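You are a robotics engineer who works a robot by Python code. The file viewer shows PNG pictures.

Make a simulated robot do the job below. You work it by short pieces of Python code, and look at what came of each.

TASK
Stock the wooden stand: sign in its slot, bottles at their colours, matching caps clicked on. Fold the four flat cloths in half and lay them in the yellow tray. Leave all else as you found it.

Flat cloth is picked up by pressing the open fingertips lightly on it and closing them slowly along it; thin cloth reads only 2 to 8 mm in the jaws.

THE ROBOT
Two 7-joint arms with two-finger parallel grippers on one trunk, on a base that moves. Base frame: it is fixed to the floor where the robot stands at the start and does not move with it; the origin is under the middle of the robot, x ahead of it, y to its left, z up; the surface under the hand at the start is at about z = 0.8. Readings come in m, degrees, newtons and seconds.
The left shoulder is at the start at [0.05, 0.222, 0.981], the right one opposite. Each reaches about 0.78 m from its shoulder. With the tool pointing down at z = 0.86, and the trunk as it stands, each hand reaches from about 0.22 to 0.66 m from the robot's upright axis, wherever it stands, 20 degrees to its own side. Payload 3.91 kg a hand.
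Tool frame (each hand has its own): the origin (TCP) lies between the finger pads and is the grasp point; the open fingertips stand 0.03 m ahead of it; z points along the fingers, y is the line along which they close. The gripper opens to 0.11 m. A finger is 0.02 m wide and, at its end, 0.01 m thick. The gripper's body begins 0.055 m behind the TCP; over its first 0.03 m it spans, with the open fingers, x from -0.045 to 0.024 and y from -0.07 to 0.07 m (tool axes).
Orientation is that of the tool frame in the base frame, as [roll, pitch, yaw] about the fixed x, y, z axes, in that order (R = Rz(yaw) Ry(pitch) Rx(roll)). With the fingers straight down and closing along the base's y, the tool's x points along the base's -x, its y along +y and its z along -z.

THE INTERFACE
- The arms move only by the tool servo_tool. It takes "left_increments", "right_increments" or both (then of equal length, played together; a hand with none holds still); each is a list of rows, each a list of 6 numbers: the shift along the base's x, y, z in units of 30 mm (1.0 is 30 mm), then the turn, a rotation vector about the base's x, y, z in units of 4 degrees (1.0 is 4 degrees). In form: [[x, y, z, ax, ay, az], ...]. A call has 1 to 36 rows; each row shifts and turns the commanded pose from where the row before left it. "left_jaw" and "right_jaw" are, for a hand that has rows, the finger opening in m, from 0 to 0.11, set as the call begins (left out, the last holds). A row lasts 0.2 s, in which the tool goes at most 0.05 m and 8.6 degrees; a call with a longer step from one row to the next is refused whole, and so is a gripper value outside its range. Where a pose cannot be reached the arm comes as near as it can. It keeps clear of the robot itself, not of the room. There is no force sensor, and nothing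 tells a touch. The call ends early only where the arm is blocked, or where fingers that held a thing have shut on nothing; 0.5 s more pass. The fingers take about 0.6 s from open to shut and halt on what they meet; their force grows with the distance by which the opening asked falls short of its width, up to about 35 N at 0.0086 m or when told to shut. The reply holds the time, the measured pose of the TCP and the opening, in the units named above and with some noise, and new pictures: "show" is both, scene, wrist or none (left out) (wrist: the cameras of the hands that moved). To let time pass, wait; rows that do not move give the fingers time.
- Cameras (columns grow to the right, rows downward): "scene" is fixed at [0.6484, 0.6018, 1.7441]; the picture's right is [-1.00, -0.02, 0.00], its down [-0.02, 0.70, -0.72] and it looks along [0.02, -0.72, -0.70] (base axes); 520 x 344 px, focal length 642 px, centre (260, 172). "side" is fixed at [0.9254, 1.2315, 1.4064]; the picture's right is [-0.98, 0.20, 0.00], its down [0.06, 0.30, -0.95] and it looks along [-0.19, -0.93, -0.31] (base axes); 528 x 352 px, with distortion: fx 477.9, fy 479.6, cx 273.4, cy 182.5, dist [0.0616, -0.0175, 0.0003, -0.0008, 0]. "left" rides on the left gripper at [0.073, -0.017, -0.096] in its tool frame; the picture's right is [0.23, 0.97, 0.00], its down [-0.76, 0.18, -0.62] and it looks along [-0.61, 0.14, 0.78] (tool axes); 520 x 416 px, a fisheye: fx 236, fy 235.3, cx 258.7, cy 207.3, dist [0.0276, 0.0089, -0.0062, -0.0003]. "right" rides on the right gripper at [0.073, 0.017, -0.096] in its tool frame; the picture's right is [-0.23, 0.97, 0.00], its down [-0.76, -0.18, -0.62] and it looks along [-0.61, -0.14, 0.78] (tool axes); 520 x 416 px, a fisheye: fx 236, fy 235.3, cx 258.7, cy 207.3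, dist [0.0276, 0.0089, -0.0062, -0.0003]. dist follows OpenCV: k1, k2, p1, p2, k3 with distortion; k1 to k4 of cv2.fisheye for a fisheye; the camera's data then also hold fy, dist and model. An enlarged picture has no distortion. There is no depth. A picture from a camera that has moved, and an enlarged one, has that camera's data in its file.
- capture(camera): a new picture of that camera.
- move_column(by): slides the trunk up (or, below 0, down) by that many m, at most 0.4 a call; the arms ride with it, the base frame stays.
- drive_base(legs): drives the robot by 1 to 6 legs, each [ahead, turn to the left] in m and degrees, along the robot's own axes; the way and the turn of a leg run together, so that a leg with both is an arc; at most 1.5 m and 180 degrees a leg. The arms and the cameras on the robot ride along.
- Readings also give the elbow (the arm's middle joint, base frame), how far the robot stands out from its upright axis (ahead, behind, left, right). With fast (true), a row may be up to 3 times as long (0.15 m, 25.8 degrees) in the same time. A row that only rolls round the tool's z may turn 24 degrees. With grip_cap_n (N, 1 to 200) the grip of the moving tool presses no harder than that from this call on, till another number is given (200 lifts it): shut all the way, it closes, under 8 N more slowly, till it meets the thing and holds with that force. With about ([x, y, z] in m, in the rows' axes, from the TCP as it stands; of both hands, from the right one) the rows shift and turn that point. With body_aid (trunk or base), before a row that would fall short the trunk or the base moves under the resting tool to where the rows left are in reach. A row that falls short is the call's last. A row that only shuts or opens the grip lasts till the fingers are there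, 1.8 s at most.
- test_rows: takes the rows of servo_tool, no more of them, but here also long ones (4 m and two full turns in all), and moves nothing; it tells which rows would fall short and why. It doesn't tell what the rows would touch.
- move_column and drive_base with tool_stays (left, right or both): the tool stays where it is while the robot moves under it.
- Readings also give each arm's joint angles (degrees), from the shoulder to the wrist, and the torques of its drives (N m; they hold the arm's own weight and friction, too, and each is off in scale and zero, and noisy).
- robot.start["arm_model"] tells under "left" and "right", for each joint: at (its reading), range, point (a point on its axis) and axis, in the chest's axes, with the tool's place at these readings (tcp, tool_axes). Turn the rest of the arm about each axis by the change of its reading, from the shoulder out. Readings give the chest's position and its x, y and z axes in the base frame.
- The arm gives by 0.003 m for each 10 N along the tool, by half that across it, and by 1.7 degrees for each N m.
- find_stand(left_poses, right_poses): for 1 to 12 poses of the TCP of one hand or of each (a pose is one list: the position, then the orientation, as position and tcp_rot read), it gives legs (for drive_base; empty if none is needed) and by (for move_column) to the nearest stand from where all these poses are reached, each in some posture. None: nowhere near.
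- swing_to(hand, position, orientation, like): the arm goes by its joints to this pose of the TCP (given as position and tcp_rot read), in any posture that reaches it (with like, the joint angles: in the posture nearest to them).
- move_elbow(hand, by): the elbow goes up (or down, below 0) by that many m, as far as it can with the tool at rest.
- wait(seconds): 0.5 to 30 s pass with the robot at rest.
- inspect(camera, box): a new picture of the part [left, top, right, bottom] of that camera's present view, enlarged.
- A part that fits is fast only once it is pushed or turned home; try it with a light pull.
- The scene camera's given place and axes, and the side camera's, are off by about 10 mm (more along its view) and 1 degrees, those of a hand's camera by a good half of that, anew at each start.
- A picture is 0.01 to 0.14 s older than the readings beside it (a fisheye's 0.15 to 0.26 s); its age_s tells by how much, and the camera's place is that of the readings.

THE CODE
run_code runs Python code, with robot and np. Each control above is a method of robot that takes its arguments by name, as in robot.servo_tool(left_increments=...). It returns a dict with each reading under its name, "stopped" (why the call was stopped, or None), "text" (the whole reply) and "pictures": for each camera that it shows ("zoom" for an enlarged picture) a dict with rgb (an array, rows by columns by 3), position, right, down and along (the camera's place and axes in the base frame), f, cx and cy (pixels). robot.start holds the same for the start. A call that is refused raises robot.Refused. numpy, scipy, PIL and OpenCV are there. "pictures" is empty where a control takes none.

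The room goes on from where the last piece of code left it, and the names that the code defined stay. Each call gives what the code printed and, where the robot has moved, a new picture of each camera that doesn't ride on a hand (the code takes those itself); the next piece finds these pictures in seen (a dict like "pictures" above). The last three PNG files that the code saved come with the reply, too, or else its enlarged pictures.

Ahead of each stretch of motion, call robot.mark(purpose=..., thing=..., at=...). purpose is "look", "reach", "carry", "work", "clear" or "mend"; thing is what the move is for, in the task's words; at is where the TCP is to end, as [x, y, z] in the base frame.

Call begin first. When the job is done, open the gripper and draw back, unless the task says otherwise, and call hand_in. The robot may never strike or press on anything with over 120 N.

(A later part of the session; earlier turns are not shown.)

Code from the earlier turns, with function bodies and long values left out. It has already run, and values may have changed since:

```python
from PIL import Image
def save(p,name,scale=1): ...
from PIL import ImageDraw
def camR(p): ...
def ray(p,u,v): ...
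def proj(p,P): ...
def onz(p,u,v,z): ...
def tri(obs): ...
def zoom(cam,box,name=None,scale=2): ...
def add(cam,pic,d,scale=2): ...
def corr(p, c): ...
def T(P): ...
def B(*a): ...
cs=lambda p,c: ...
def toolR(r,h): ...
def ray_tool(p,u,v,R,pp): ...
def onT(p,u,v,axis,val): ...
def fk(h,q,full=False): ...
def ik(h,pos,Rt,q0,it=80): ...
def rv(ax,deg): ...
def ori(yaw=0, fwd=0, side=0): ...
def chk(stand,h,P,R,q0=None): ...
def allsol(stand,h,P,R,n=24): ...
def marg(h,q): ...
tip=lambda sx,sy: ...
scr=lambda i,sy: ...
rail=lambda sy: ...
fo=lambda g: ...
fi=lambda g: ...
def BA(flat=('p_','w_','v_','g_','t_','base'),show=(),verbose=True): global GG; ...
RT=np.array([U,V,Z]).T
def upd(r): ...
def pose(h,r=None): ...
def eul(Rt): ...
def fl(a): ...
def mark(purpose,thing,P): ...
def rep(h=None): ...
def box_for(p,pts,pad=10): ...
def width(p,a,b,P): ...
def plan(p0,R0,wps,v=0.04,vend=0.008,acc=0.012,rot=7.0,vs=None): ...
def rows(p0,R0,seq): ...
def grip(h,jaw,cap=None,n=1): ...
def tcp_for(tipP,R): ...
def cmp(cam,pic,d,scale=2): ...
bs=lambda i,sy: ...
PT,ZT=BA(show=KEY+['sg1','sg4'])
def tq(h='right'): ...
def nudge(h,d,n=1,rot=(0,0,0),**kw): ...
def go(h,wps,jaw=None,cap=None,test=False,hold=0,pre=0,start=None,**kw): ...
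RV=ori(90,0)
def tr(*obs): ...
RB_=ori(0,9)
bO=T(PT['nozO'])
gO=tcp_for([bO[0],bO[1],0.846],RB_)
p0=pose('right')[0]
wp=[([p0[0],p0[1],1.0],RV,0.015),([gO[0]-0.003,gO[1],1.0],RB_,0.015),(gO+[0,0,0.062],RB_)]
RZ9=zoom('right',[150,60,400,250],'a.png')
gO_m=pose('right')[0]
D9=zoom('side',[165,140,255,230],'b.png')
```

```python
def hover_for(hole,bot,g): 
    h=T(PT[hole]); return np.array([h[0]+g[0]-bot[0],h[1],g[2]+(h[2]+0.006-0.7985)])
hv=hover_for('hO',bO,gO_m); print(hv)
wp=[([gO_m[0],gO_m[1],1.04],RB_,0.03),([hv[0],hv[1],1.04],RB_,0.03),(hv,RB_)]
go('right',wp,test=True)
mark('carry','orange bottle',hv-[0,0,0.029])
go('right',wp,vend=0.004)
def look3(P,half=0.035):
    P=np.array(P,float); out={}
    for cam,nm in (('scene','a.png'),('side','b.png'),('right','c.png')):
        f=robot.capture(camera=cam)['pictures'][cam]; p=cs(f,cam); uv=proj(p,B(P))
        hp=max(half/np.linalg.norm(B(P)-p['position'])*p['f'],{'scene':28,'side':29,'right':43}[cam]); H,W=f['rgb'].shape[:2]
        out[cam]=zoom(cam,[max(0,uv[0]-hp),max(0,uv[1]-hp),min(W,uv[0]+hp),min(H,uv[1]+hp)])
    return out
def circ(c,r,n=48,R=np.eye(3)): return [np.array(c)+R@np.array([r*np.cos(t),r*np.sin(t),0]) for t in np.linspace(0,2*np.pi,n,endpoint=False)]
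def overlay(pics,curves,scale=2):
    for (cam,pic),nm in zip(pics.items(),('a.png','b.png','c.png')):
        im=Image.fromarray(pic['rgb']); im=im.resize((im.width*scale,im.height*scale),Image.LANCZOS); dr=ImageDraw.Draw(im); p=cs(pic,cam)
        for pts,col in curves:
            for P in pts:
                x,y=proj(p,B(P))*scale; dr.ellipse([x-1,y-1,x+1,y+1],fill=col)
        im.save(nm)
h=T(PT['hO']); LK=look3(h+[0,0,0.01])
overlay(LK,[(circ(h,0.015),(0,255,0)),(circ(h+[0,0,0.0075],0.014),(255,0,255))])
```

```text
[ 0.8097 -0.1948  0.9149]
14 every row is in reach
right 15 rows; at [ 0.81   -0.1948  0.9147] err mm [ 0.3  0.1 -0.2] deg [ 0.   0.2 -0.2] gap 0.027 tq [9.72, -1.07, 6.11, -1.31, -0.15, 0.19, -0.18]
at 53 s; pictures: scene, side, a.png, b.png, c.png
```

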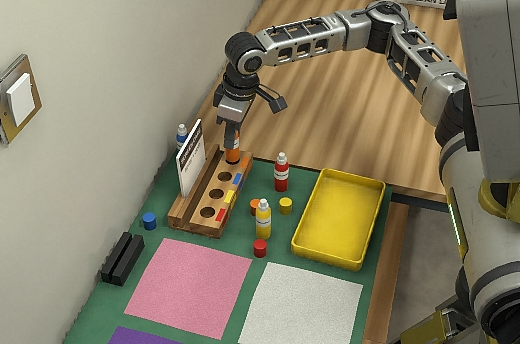

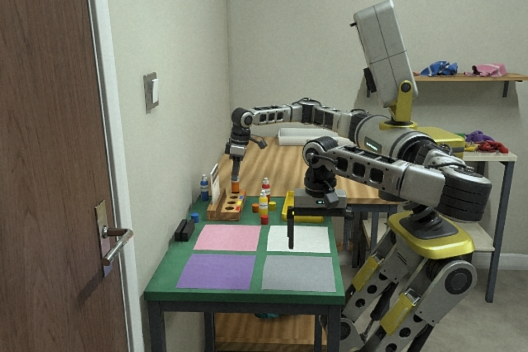

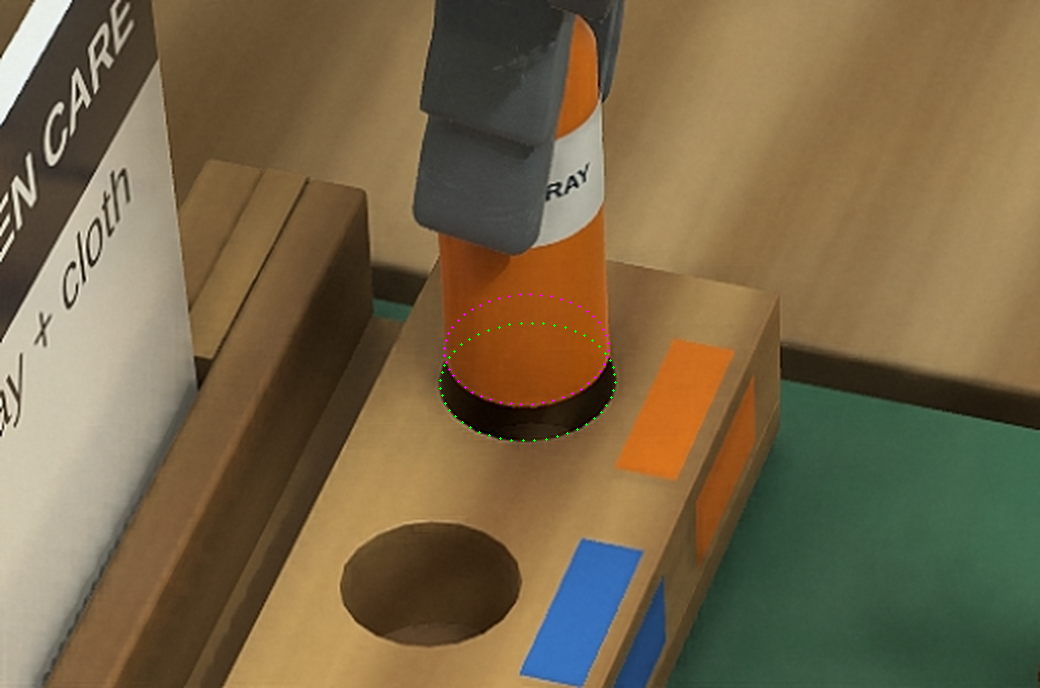

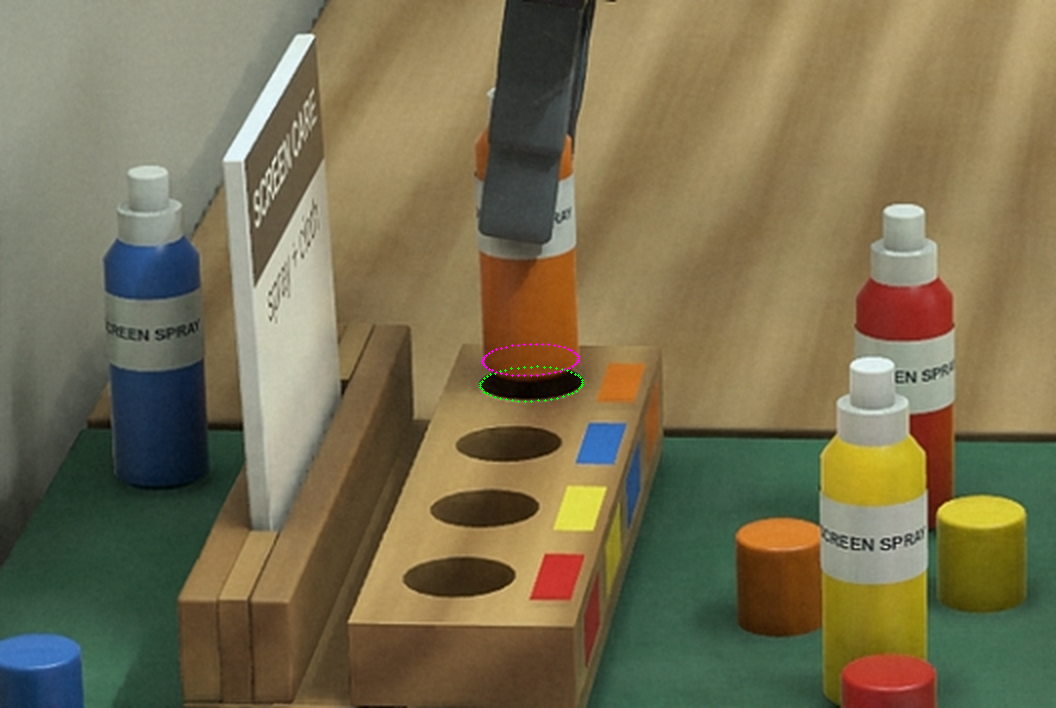

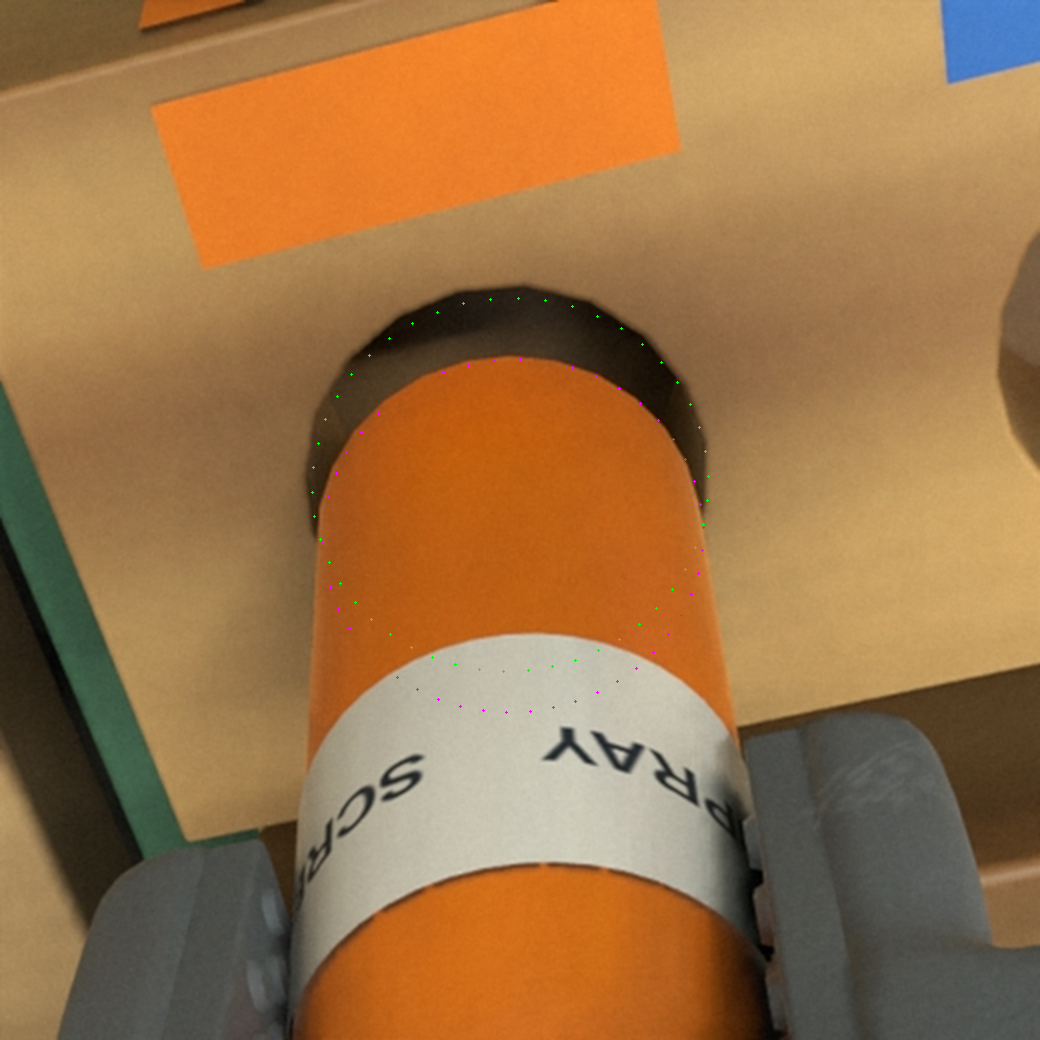

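```python
def seat(dz=0.0295,corr_=(0,0)):
    p0=pose('right')[0]
    ds=[[corr_[0],corr_[1],-0.004],[0,0,-0.005],[0,0,-0.008],[0,0,-0.008],[0,0,-(dz-0.025)]]
    r=upd(robot.servo_tool(right_increments=[fl(RT@np.array(d)/0.03)+[0,0,0] for d in ds])); tq()
    lag=pose('right')[0][2]-(p0[2]-dz); print('lag mm',lag*1000); return lag
lag=seat()
if lag<0.0025:
    mark('clear','orange bottle',hv+[0,0,0.08])
    grip('right',0.039)
    bB=T(PT['nozB']); gB=tcp_for([bB[0],bB[1],0.846],RB_)
    p0=pose('right')[0]
    wp=[([p0[0],p0[1],1.0],RB_,0.025),([gB[0],gB[1],1.0],RB_,0.02),(gB+[0,0,0.062],RB_)]
    mark('reach','blue bottle',gB)
    go('right',wp,vend=0.006)
    RZ9=zoom('right',[150,60,400,250],'a.png')
    D9=zoom('side',[165,140,255,230],'b.png')
```

```text
right torques [8.2, 0.0, 5.48, -0.89, -0.19, 0.32, -0.17] pos [ 0.8104 -0.1947  0.886 ] gap 0.027 chest [0.2851, 0.0, 1.0806]
lag mm 0.8000000000000229
right gap 0.039 [ 0.8103 -0.1946  0.8848]
right 11 rows; at [ 0.9214 -0.2023  0.938 ] err mm [-0.6  0.1  0.4] deg [ 0.   0.1 -0.2] gap 0.039 tq [13.42, -0.04, 5.3, -0.36, -0.16, 0.2, -0.12]
at 57 s; pictures: scene, side, a.png, b.png
```

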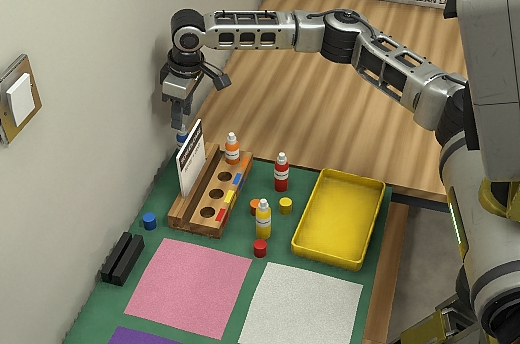

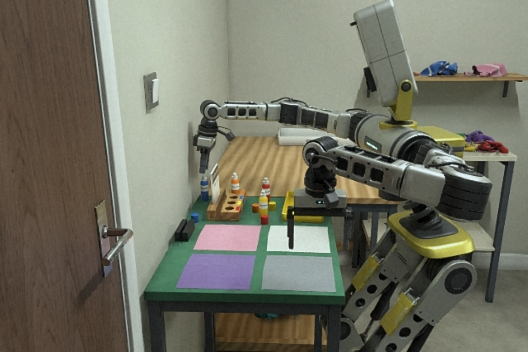

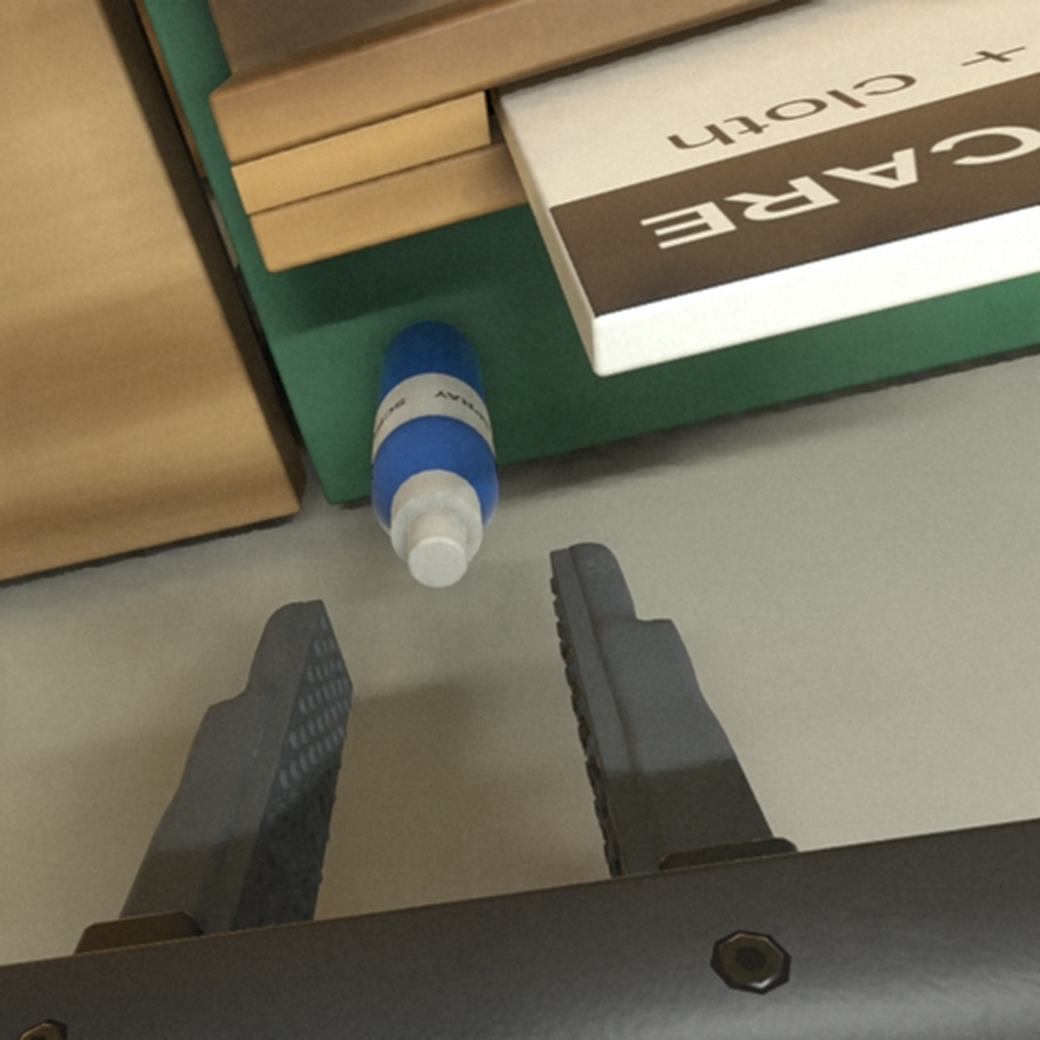

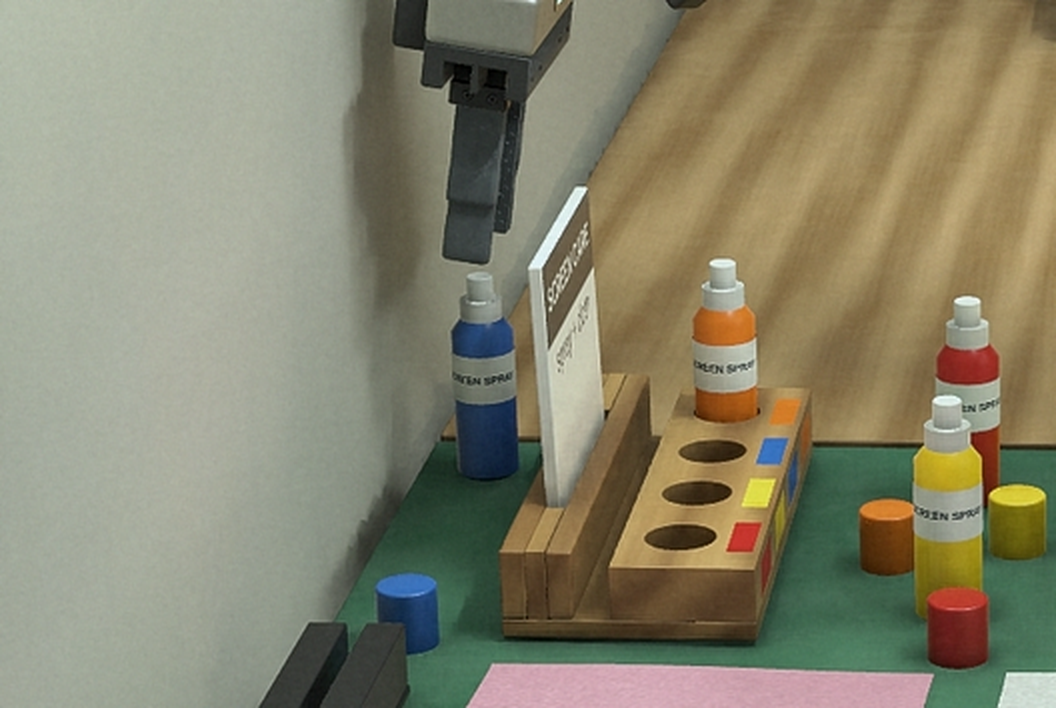

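```python
cmp('right',RZ9,dict(nozB=(438,561),s3=(486,92),s4=(490,143)))
est=T(onz(cs(RZ9,'right'),438/2,561/2,0.8934))+[0.0012,0.0003,0]; print(est, tr(('side',D9,(479,278)),('right',RZ9,(438,561))))
bB=est; gB=tcp_for([bB[0],bB[1],0.846],RB_)
go('right',[(gB,RB_)],v=0.02,vend=0.005)
grip('right',0.0,cap=12); g_m=pose('right')[0]
hv=hover_for('hB',bB,g_m)
mark('carry','blue bottle',hv-[0,0,0.029])
go('right',[([g_m[0],g_m[1],1.04],RB_,0.03),([hv[0],hv[1],1.04],RB_,0.03),(hv,RB_)],vend=0.004)
h=T(PT['hB']); LK=look3(h+[0,0,0.01])
overlay(LK,[(circ(h,0.015),(0,255,0)),(circ(h+[0,0,0.007],0.014),(255,0,255))])
```

```text
nozB px err [-1.9 -8.5] mm at its z [-3.9  0.1  0. ]
s3 px err [-1.  -4.6] mm at its z [-1.3 -0.1  0. ]
s4 px err [-2.1 -5.3] mm at its z [-1.8 -0.5  0. ]
[ 0.9238 -0.2019  0.8934] (array([ 0.9257, -0.2026,  0.8914]), [np.float64(1.5), np.float64(1.5)])
right 5 rows; at [ 0.9195 -0.202   0.8758] err mm [ 0.4 -0.1  0.2] deg [-0.   0.1  0.3] gap 0.039 tq [12.55, 0.24, 5.19, -1.13, -0.08, 0.07, -0.21]
right gap 0.027 [ 0.9198 -0.2023  0.8757]
right 14 rows; at [ 0.81  -0.142  0.915] err mm [-0.1  0.1 -0.4] deg [ 0.1  -0.   -0.18] gap 0.027 tq [9.97, -0.54, 6.04, -1.08, -0.13, 0.09, -0.17]
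at 63 s; pictures: scene, side, a.png, b.png, c.png
```

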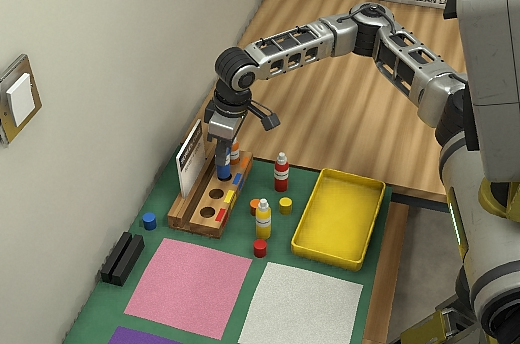

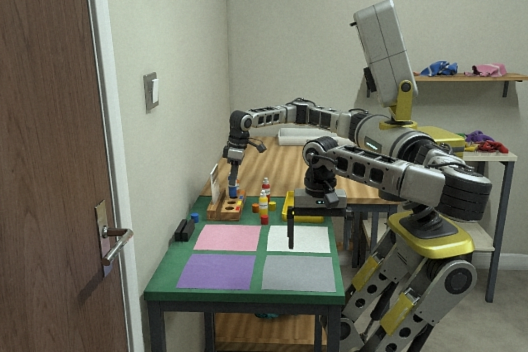

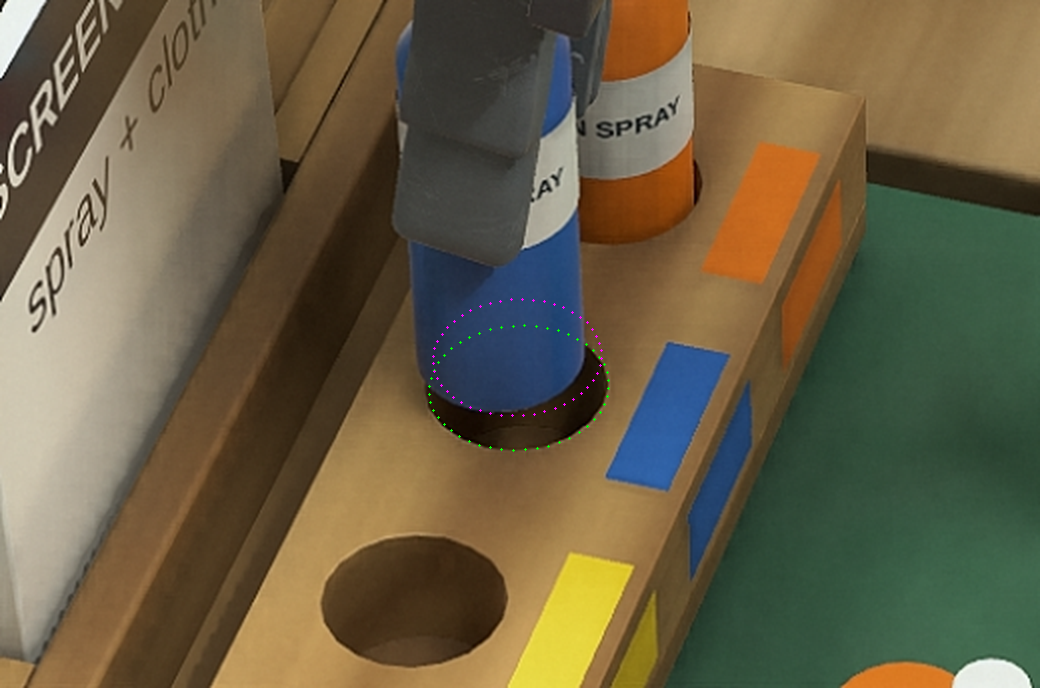

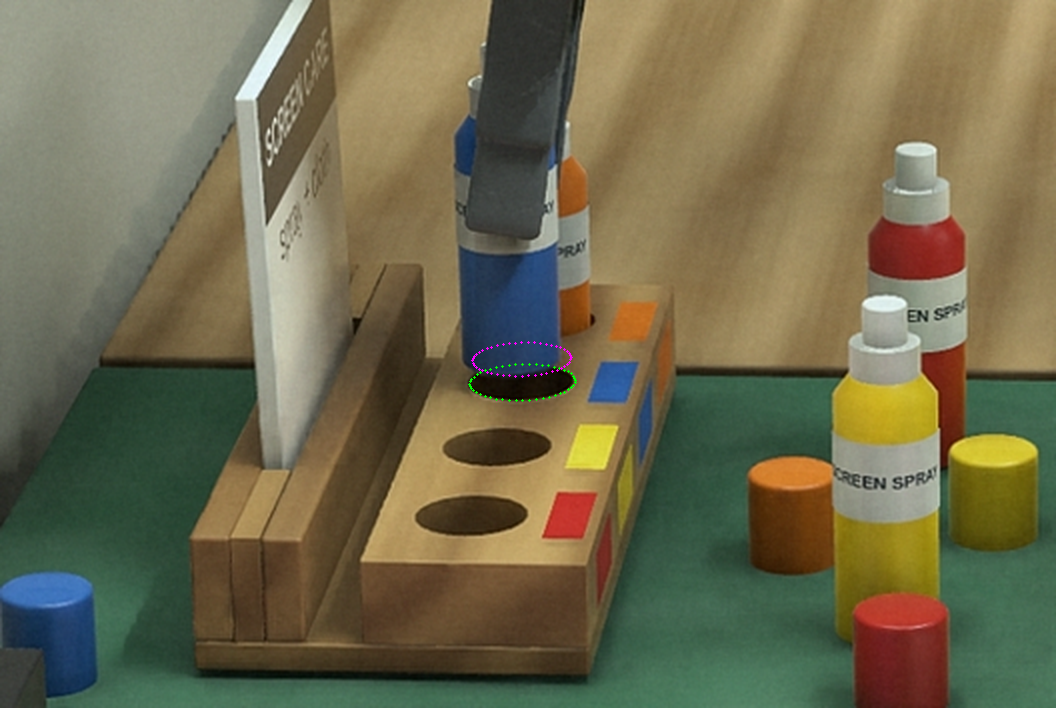

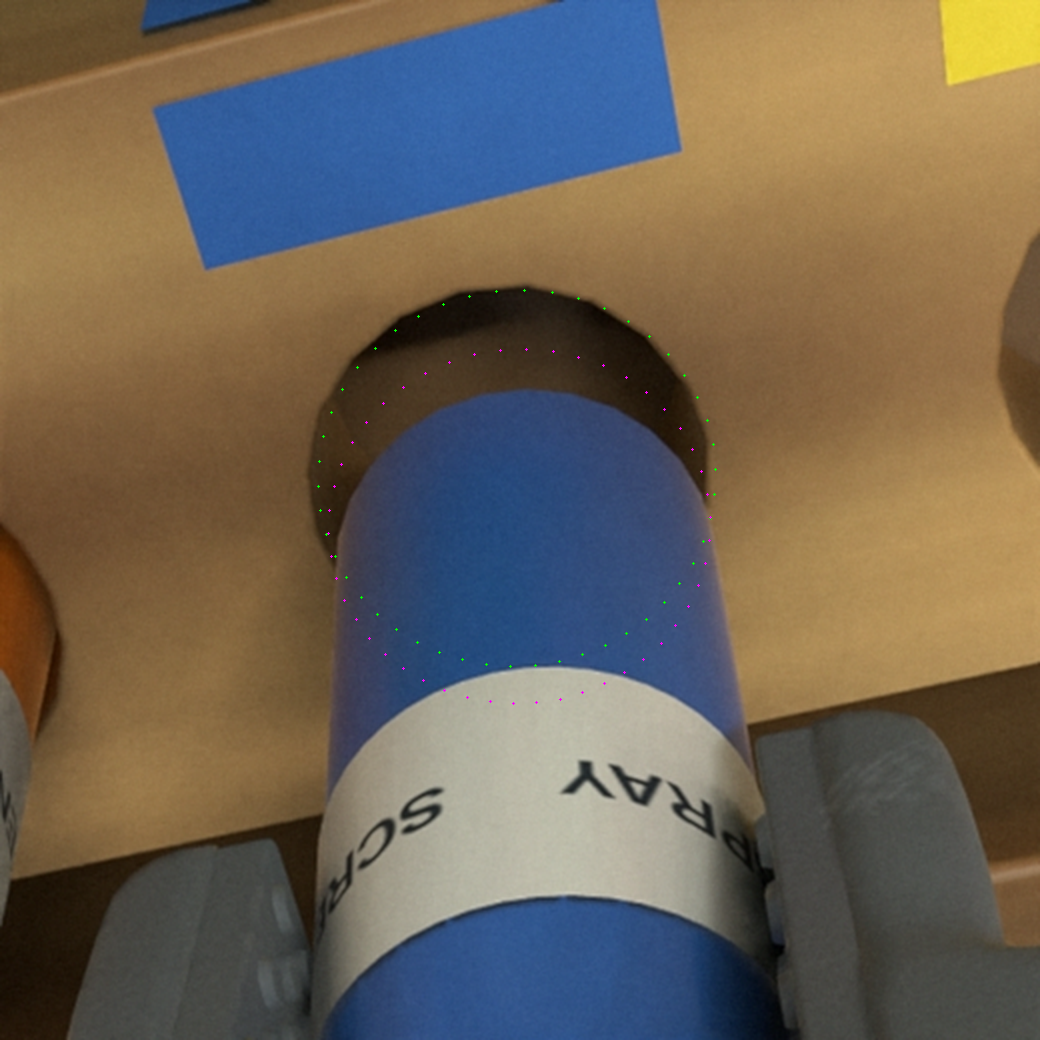

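```python
def seat(dz=0.029,corr_=(0,0)):
    p0=pose('right')[0]
    ds=[[corr_[0],corr_[1],-0.002],[0,0,-0.003],[0,0,-0.005],[0,0,-0.008],[0,0,-0.007],[0,0,-(dz-0.025)]]
    r=upd(robot.servo_tool(right_increments=[fl(RT@np.array(d)/0.03)+[0,0,0] for d in ds])); tq()
    lag=pose('right')[0][2]-(p0[2]-dz); print('lag mm',lag*1000); return lag
lag=seat(0.0295,(-0.0032,-0.0003))
if lag<0.0025:
    mark('clear','blue bottle',hv+[0,0,0.04])
    grip('right',0.039)
    bY=T(PT['nozY']); gYb=tcp_for([bY[0],bY[1],0.846],RB_)
    p0=pose('right')[0]
    wp=[([p0[0],p0[1],0.958],RB_,0.02),([gYb[0],gYb[1],0.958],RB_,0.015),(gYb+[0,0,0.062],RB_)]
    mark('reach','yellow bottle',gYb)
    go('right',wp,vend=0.006)
    RZ9=zoom('right',[150,60,400,250],'a.png')
    D9=zoom('side',[200,150,290,240],'b.png')
    S9=zoom('scene',[190,110,310,260],'c.png')
```

```text
right torques [10.01, 0.03, 5.76, -0.58, -0.21, 0.08, -0.2] pos [ 0.8066 -0.1425  0.8857] gap 0.027 chest [0.2852, -0.0, 1.0815]
lag mm 0.19999999999997797
right gap 0.039 [ 0.8066 -0.1425  0.8856]
right 10 rows; at [ 0.6982 -0.0412  0.9374] err mm [-0.3  0.3 -0.2] deg [-0.1  -0.2   0.28] gap 0.039 tq [9.73, -0.95, 5.33, -1.73, -0.13, -0.01, -0.15]
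at 68 s; pictures: scene, side, a.png, b.png, c.png
```

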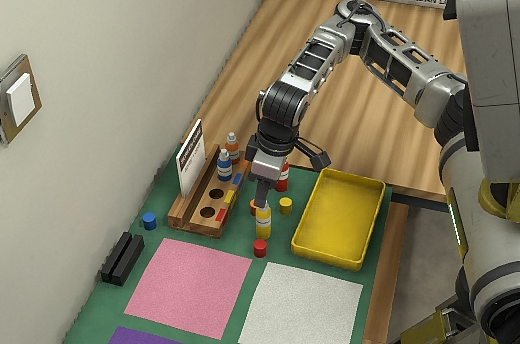

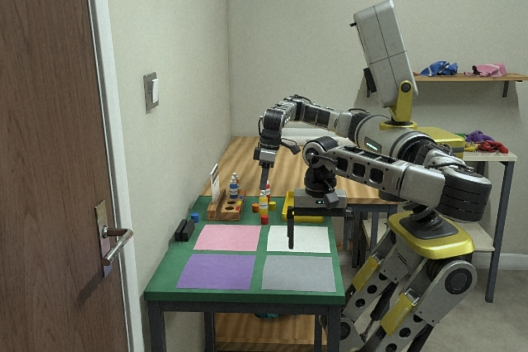

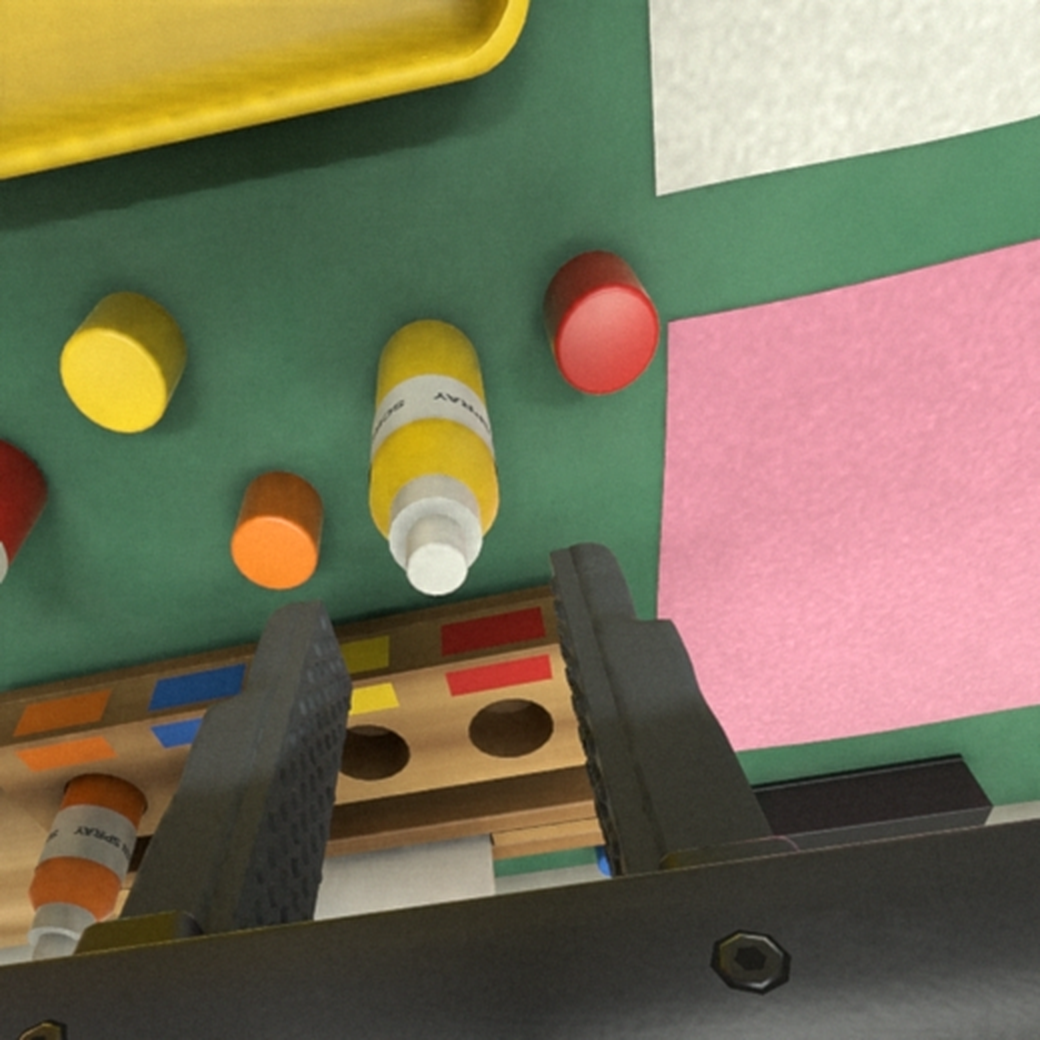

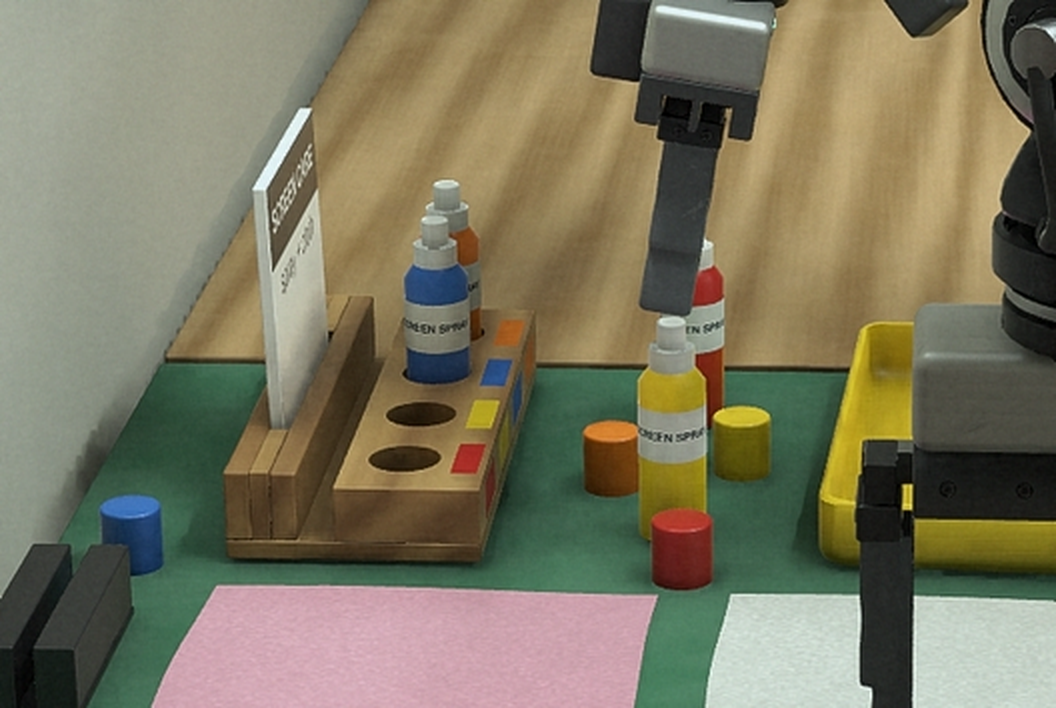

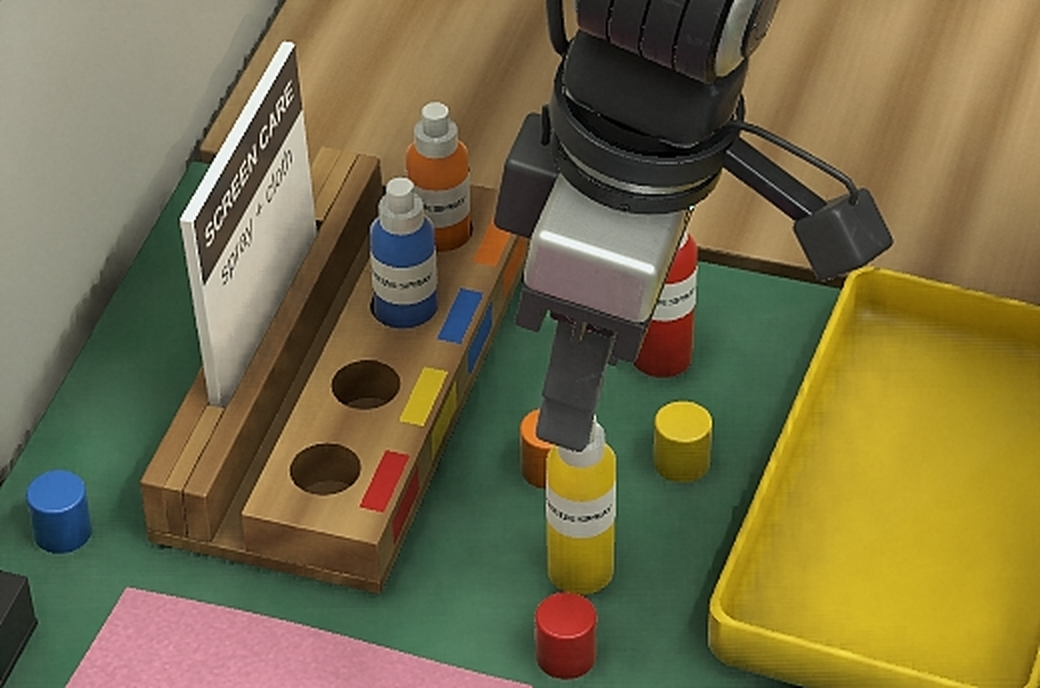

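```python
cmp('right',RZ9,dict(nozY=(436,568),capR=(605,339),capO=(275,552)))
print('capY now',tr(('side',D9,(742,416)),('right',RZ9,(113,380)),('scene',S9,(683,421))))
print('nozO now',tr(('side',D9,(446,186)),('scene',S9,(434,111))),'nozB now',tr(('side',D9,(434,222)),('scene',S9,(399,187))))
capY2=tr(('side',D9,(742,416)),('right',RZ9,(113,380)),('scene',S9,(683,421)))[0]
go('right',[(gYb,RB_)],v=0.02,vend=0.005)
grip('right',0.0,cap=12); g_m=pose('right')[0]
hv=hover_for('hY',bY,g_m)
mark('carry','yellow bottle',hv-[0,0,0.029])
go('right',[([g_m[0],g_m[1],0.94],RB_,0.025),([hv[0],hv[1],0.94],RB_,0.015),(hv,RB_)],vend=0.004)
h=T(PT['hY']); LK=look3(h+[0,0,0.01])
overlay(LK,[(circ(h,0.015),(0,255,0)),(circ(h+[0,0,0.007],0.014),(255,0,255))])
```

```text
nozY px err [-2.4 -4.1] mm at its z [-2.  -0.5  0. ]
capR px err [-2.6 -3. ] mm at its z [-1.6 -1.1  0. ]
capO px err [-1.7 -3.3] mm at its z [-2.3 -0.1  0. ]
capY now (array([ 0.6779, -0.1157,  0.8233]), [np.float64(0.4), np.float64(1.0), np.float64(0.6)])
nozO now (array([ 0.8153, -0.1955,  0.902 ]), [np.float64(0.2), np.float64(0.2)]) nozB now (array([ 0.814 , -0.1432,  0.9019]), [np.float64(0.2), np.float64(0.2)])
right 5 rows; at [ 0.6988 -0.0413  0.8759] err mm [0.3 0.3 0.3] deg [-0.1  -0.2  -0.22] gap 0.039 tq [8.83, 0.7, 4.94, -0.5, -0.34, 0.14, -0.1]
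right gap 0.027 [ 0.6987 -0.0413  0.8756]
right 9 rows; at [ 0.8103 -0.0899  0.9152] err mm [0.4 0.4 0. ] deg [-0.2   0.2  -0.23] gap 0.027 tq [11.72, -0.51, 6.23, -0.93, -0.15, -0.02, -0.13]
at 73 s; pictures: scene, side, a.png, b.png, c.png
```

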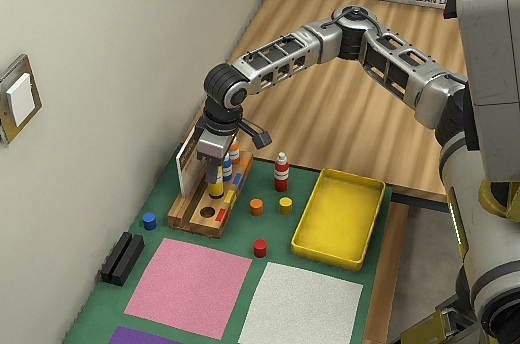

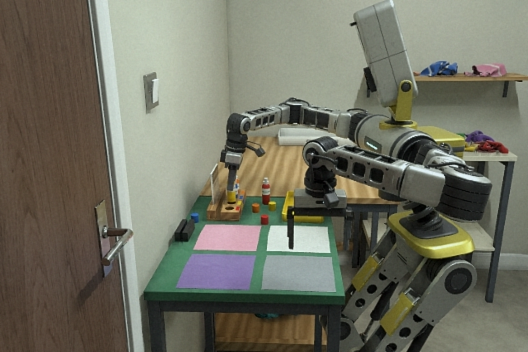

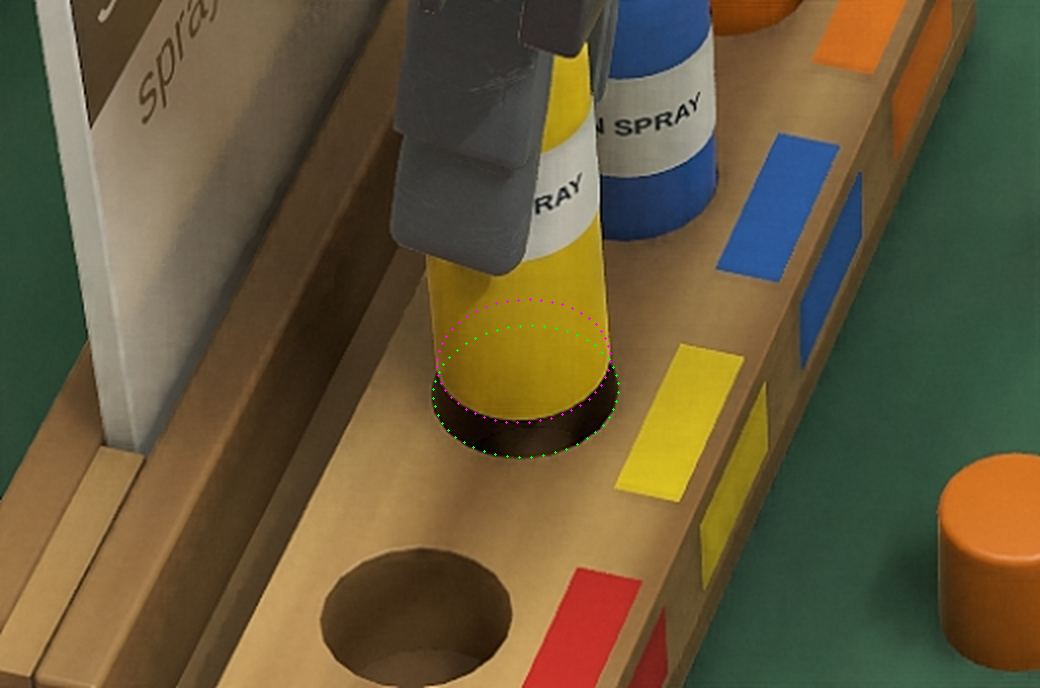

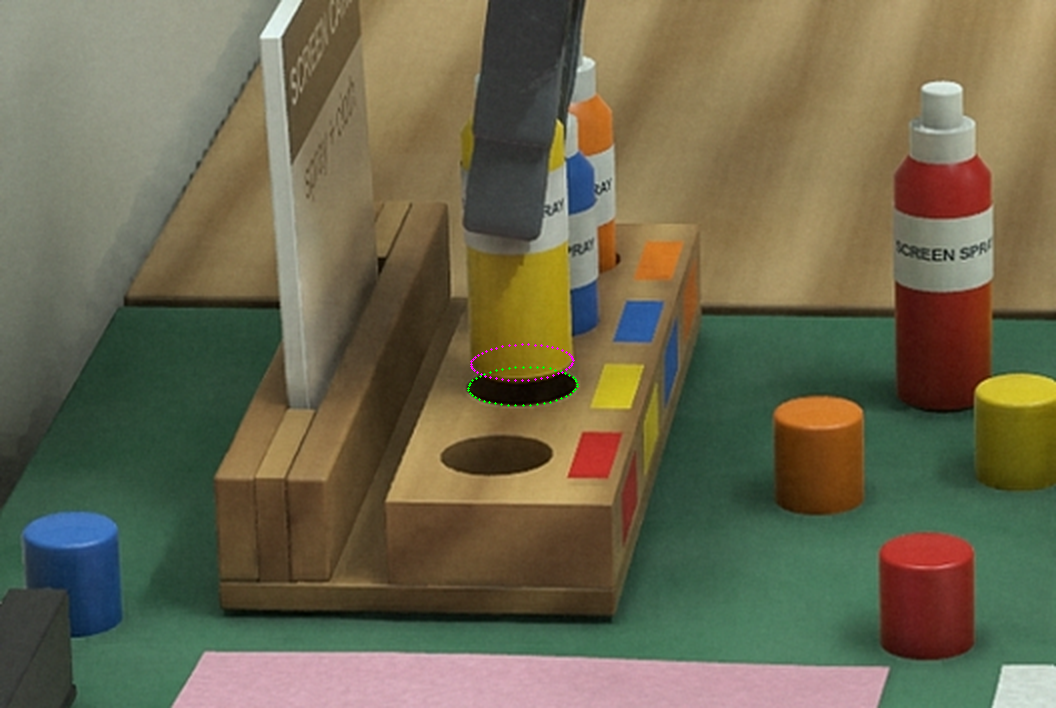

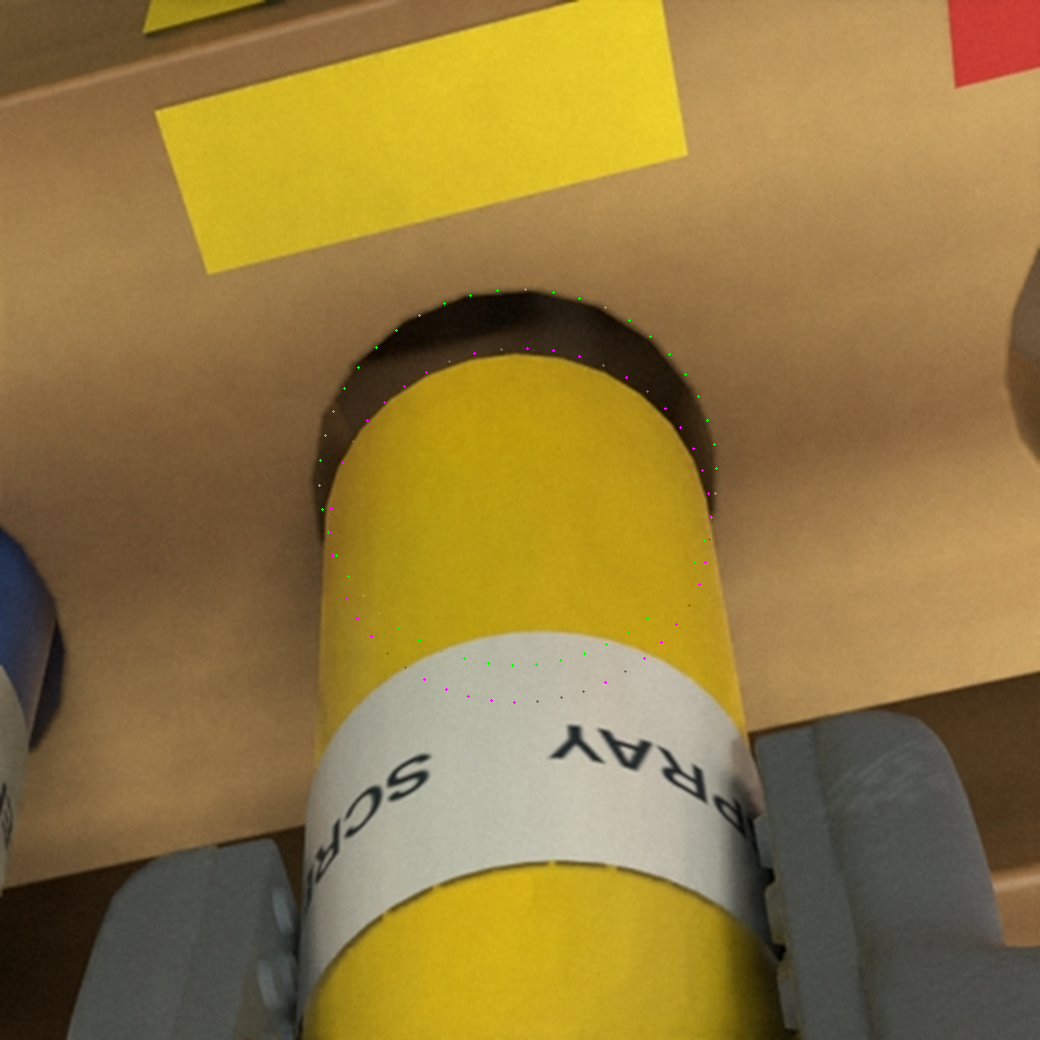

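```python
lag=seat(0.0297,(-0.0003,0))
assert lag<0.0025
mark('clear','yellow bottle',hv+[0,0,0.04])
grip('right',0.039)
bR=T(PT['nozR']); gRb=tcp_for([bR[0],bR[1],0.846],RB_)
p0=pose('right')[0]
mark('reach','red bottle',gRb)
go('right',[([p0[0],p0[1],0.96],RB_,0.02),([gRb[0],gRb[1],0.96],RB_,0.015),(gRb,RB_)],vend=0.004)
grip('right',0.0,cap=12); g_m=pose('right')[0]
hv=hover_for('hR',bR,g_m)
mark('carry','red bottle',hv-[0,0,0.029])
go('right',[([g_m[0],g_m[1],0.94],RB_,0.025),([0.74,-0.04,0.94],RB_,0.03),([hv[0],hv[1],0.94],RB_,0.015),(hv,RB_)],vend=0.004)
h=T(PT['hR']); LK=look3(h+[0,0,0.01])
overlay(LK,[(circ(h,0.015),(0,255,0)),(circ(h+[0,0,0.007],0.014),(255,0,255))])
```

```text
right torques [11.18, -0.07, 6.08, -1.1, -0.21, 0.04, -0.15] pos [ 0.8097 -0.0901  0.8856] gap 0.027 chest [0.2852, 0.0, 1.0818]
lag mm 0.09999999999998899
right gap 0.039 [ 0.8097 -0.09    0.8856]
right 12 rows; at [ 0.699  -0.1759  0.8761] err mm [ 0.3 -0.8  0.5] deg [ 0.3   0.2  -0.25] gap 0.039 tq [5.56, -0.28, 5.09, -0.63, -0.26, 0.24, -0.13]
right gap 0.0267 [ 0.6991 -0.1759  0.876 ]
right 12 rows; at [ 0.8098 -0.0372  0.9156] err mm [-0.4  0.6 -0.3] deg [-0.1  -0.2   0.18] gap 0.0267 tq [12.89, 0.53, 6.59, -0.87, -0.22, 0.05, -0.14]
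at 82 s; pictures: scene, side, a.png, b.png, c.png
```

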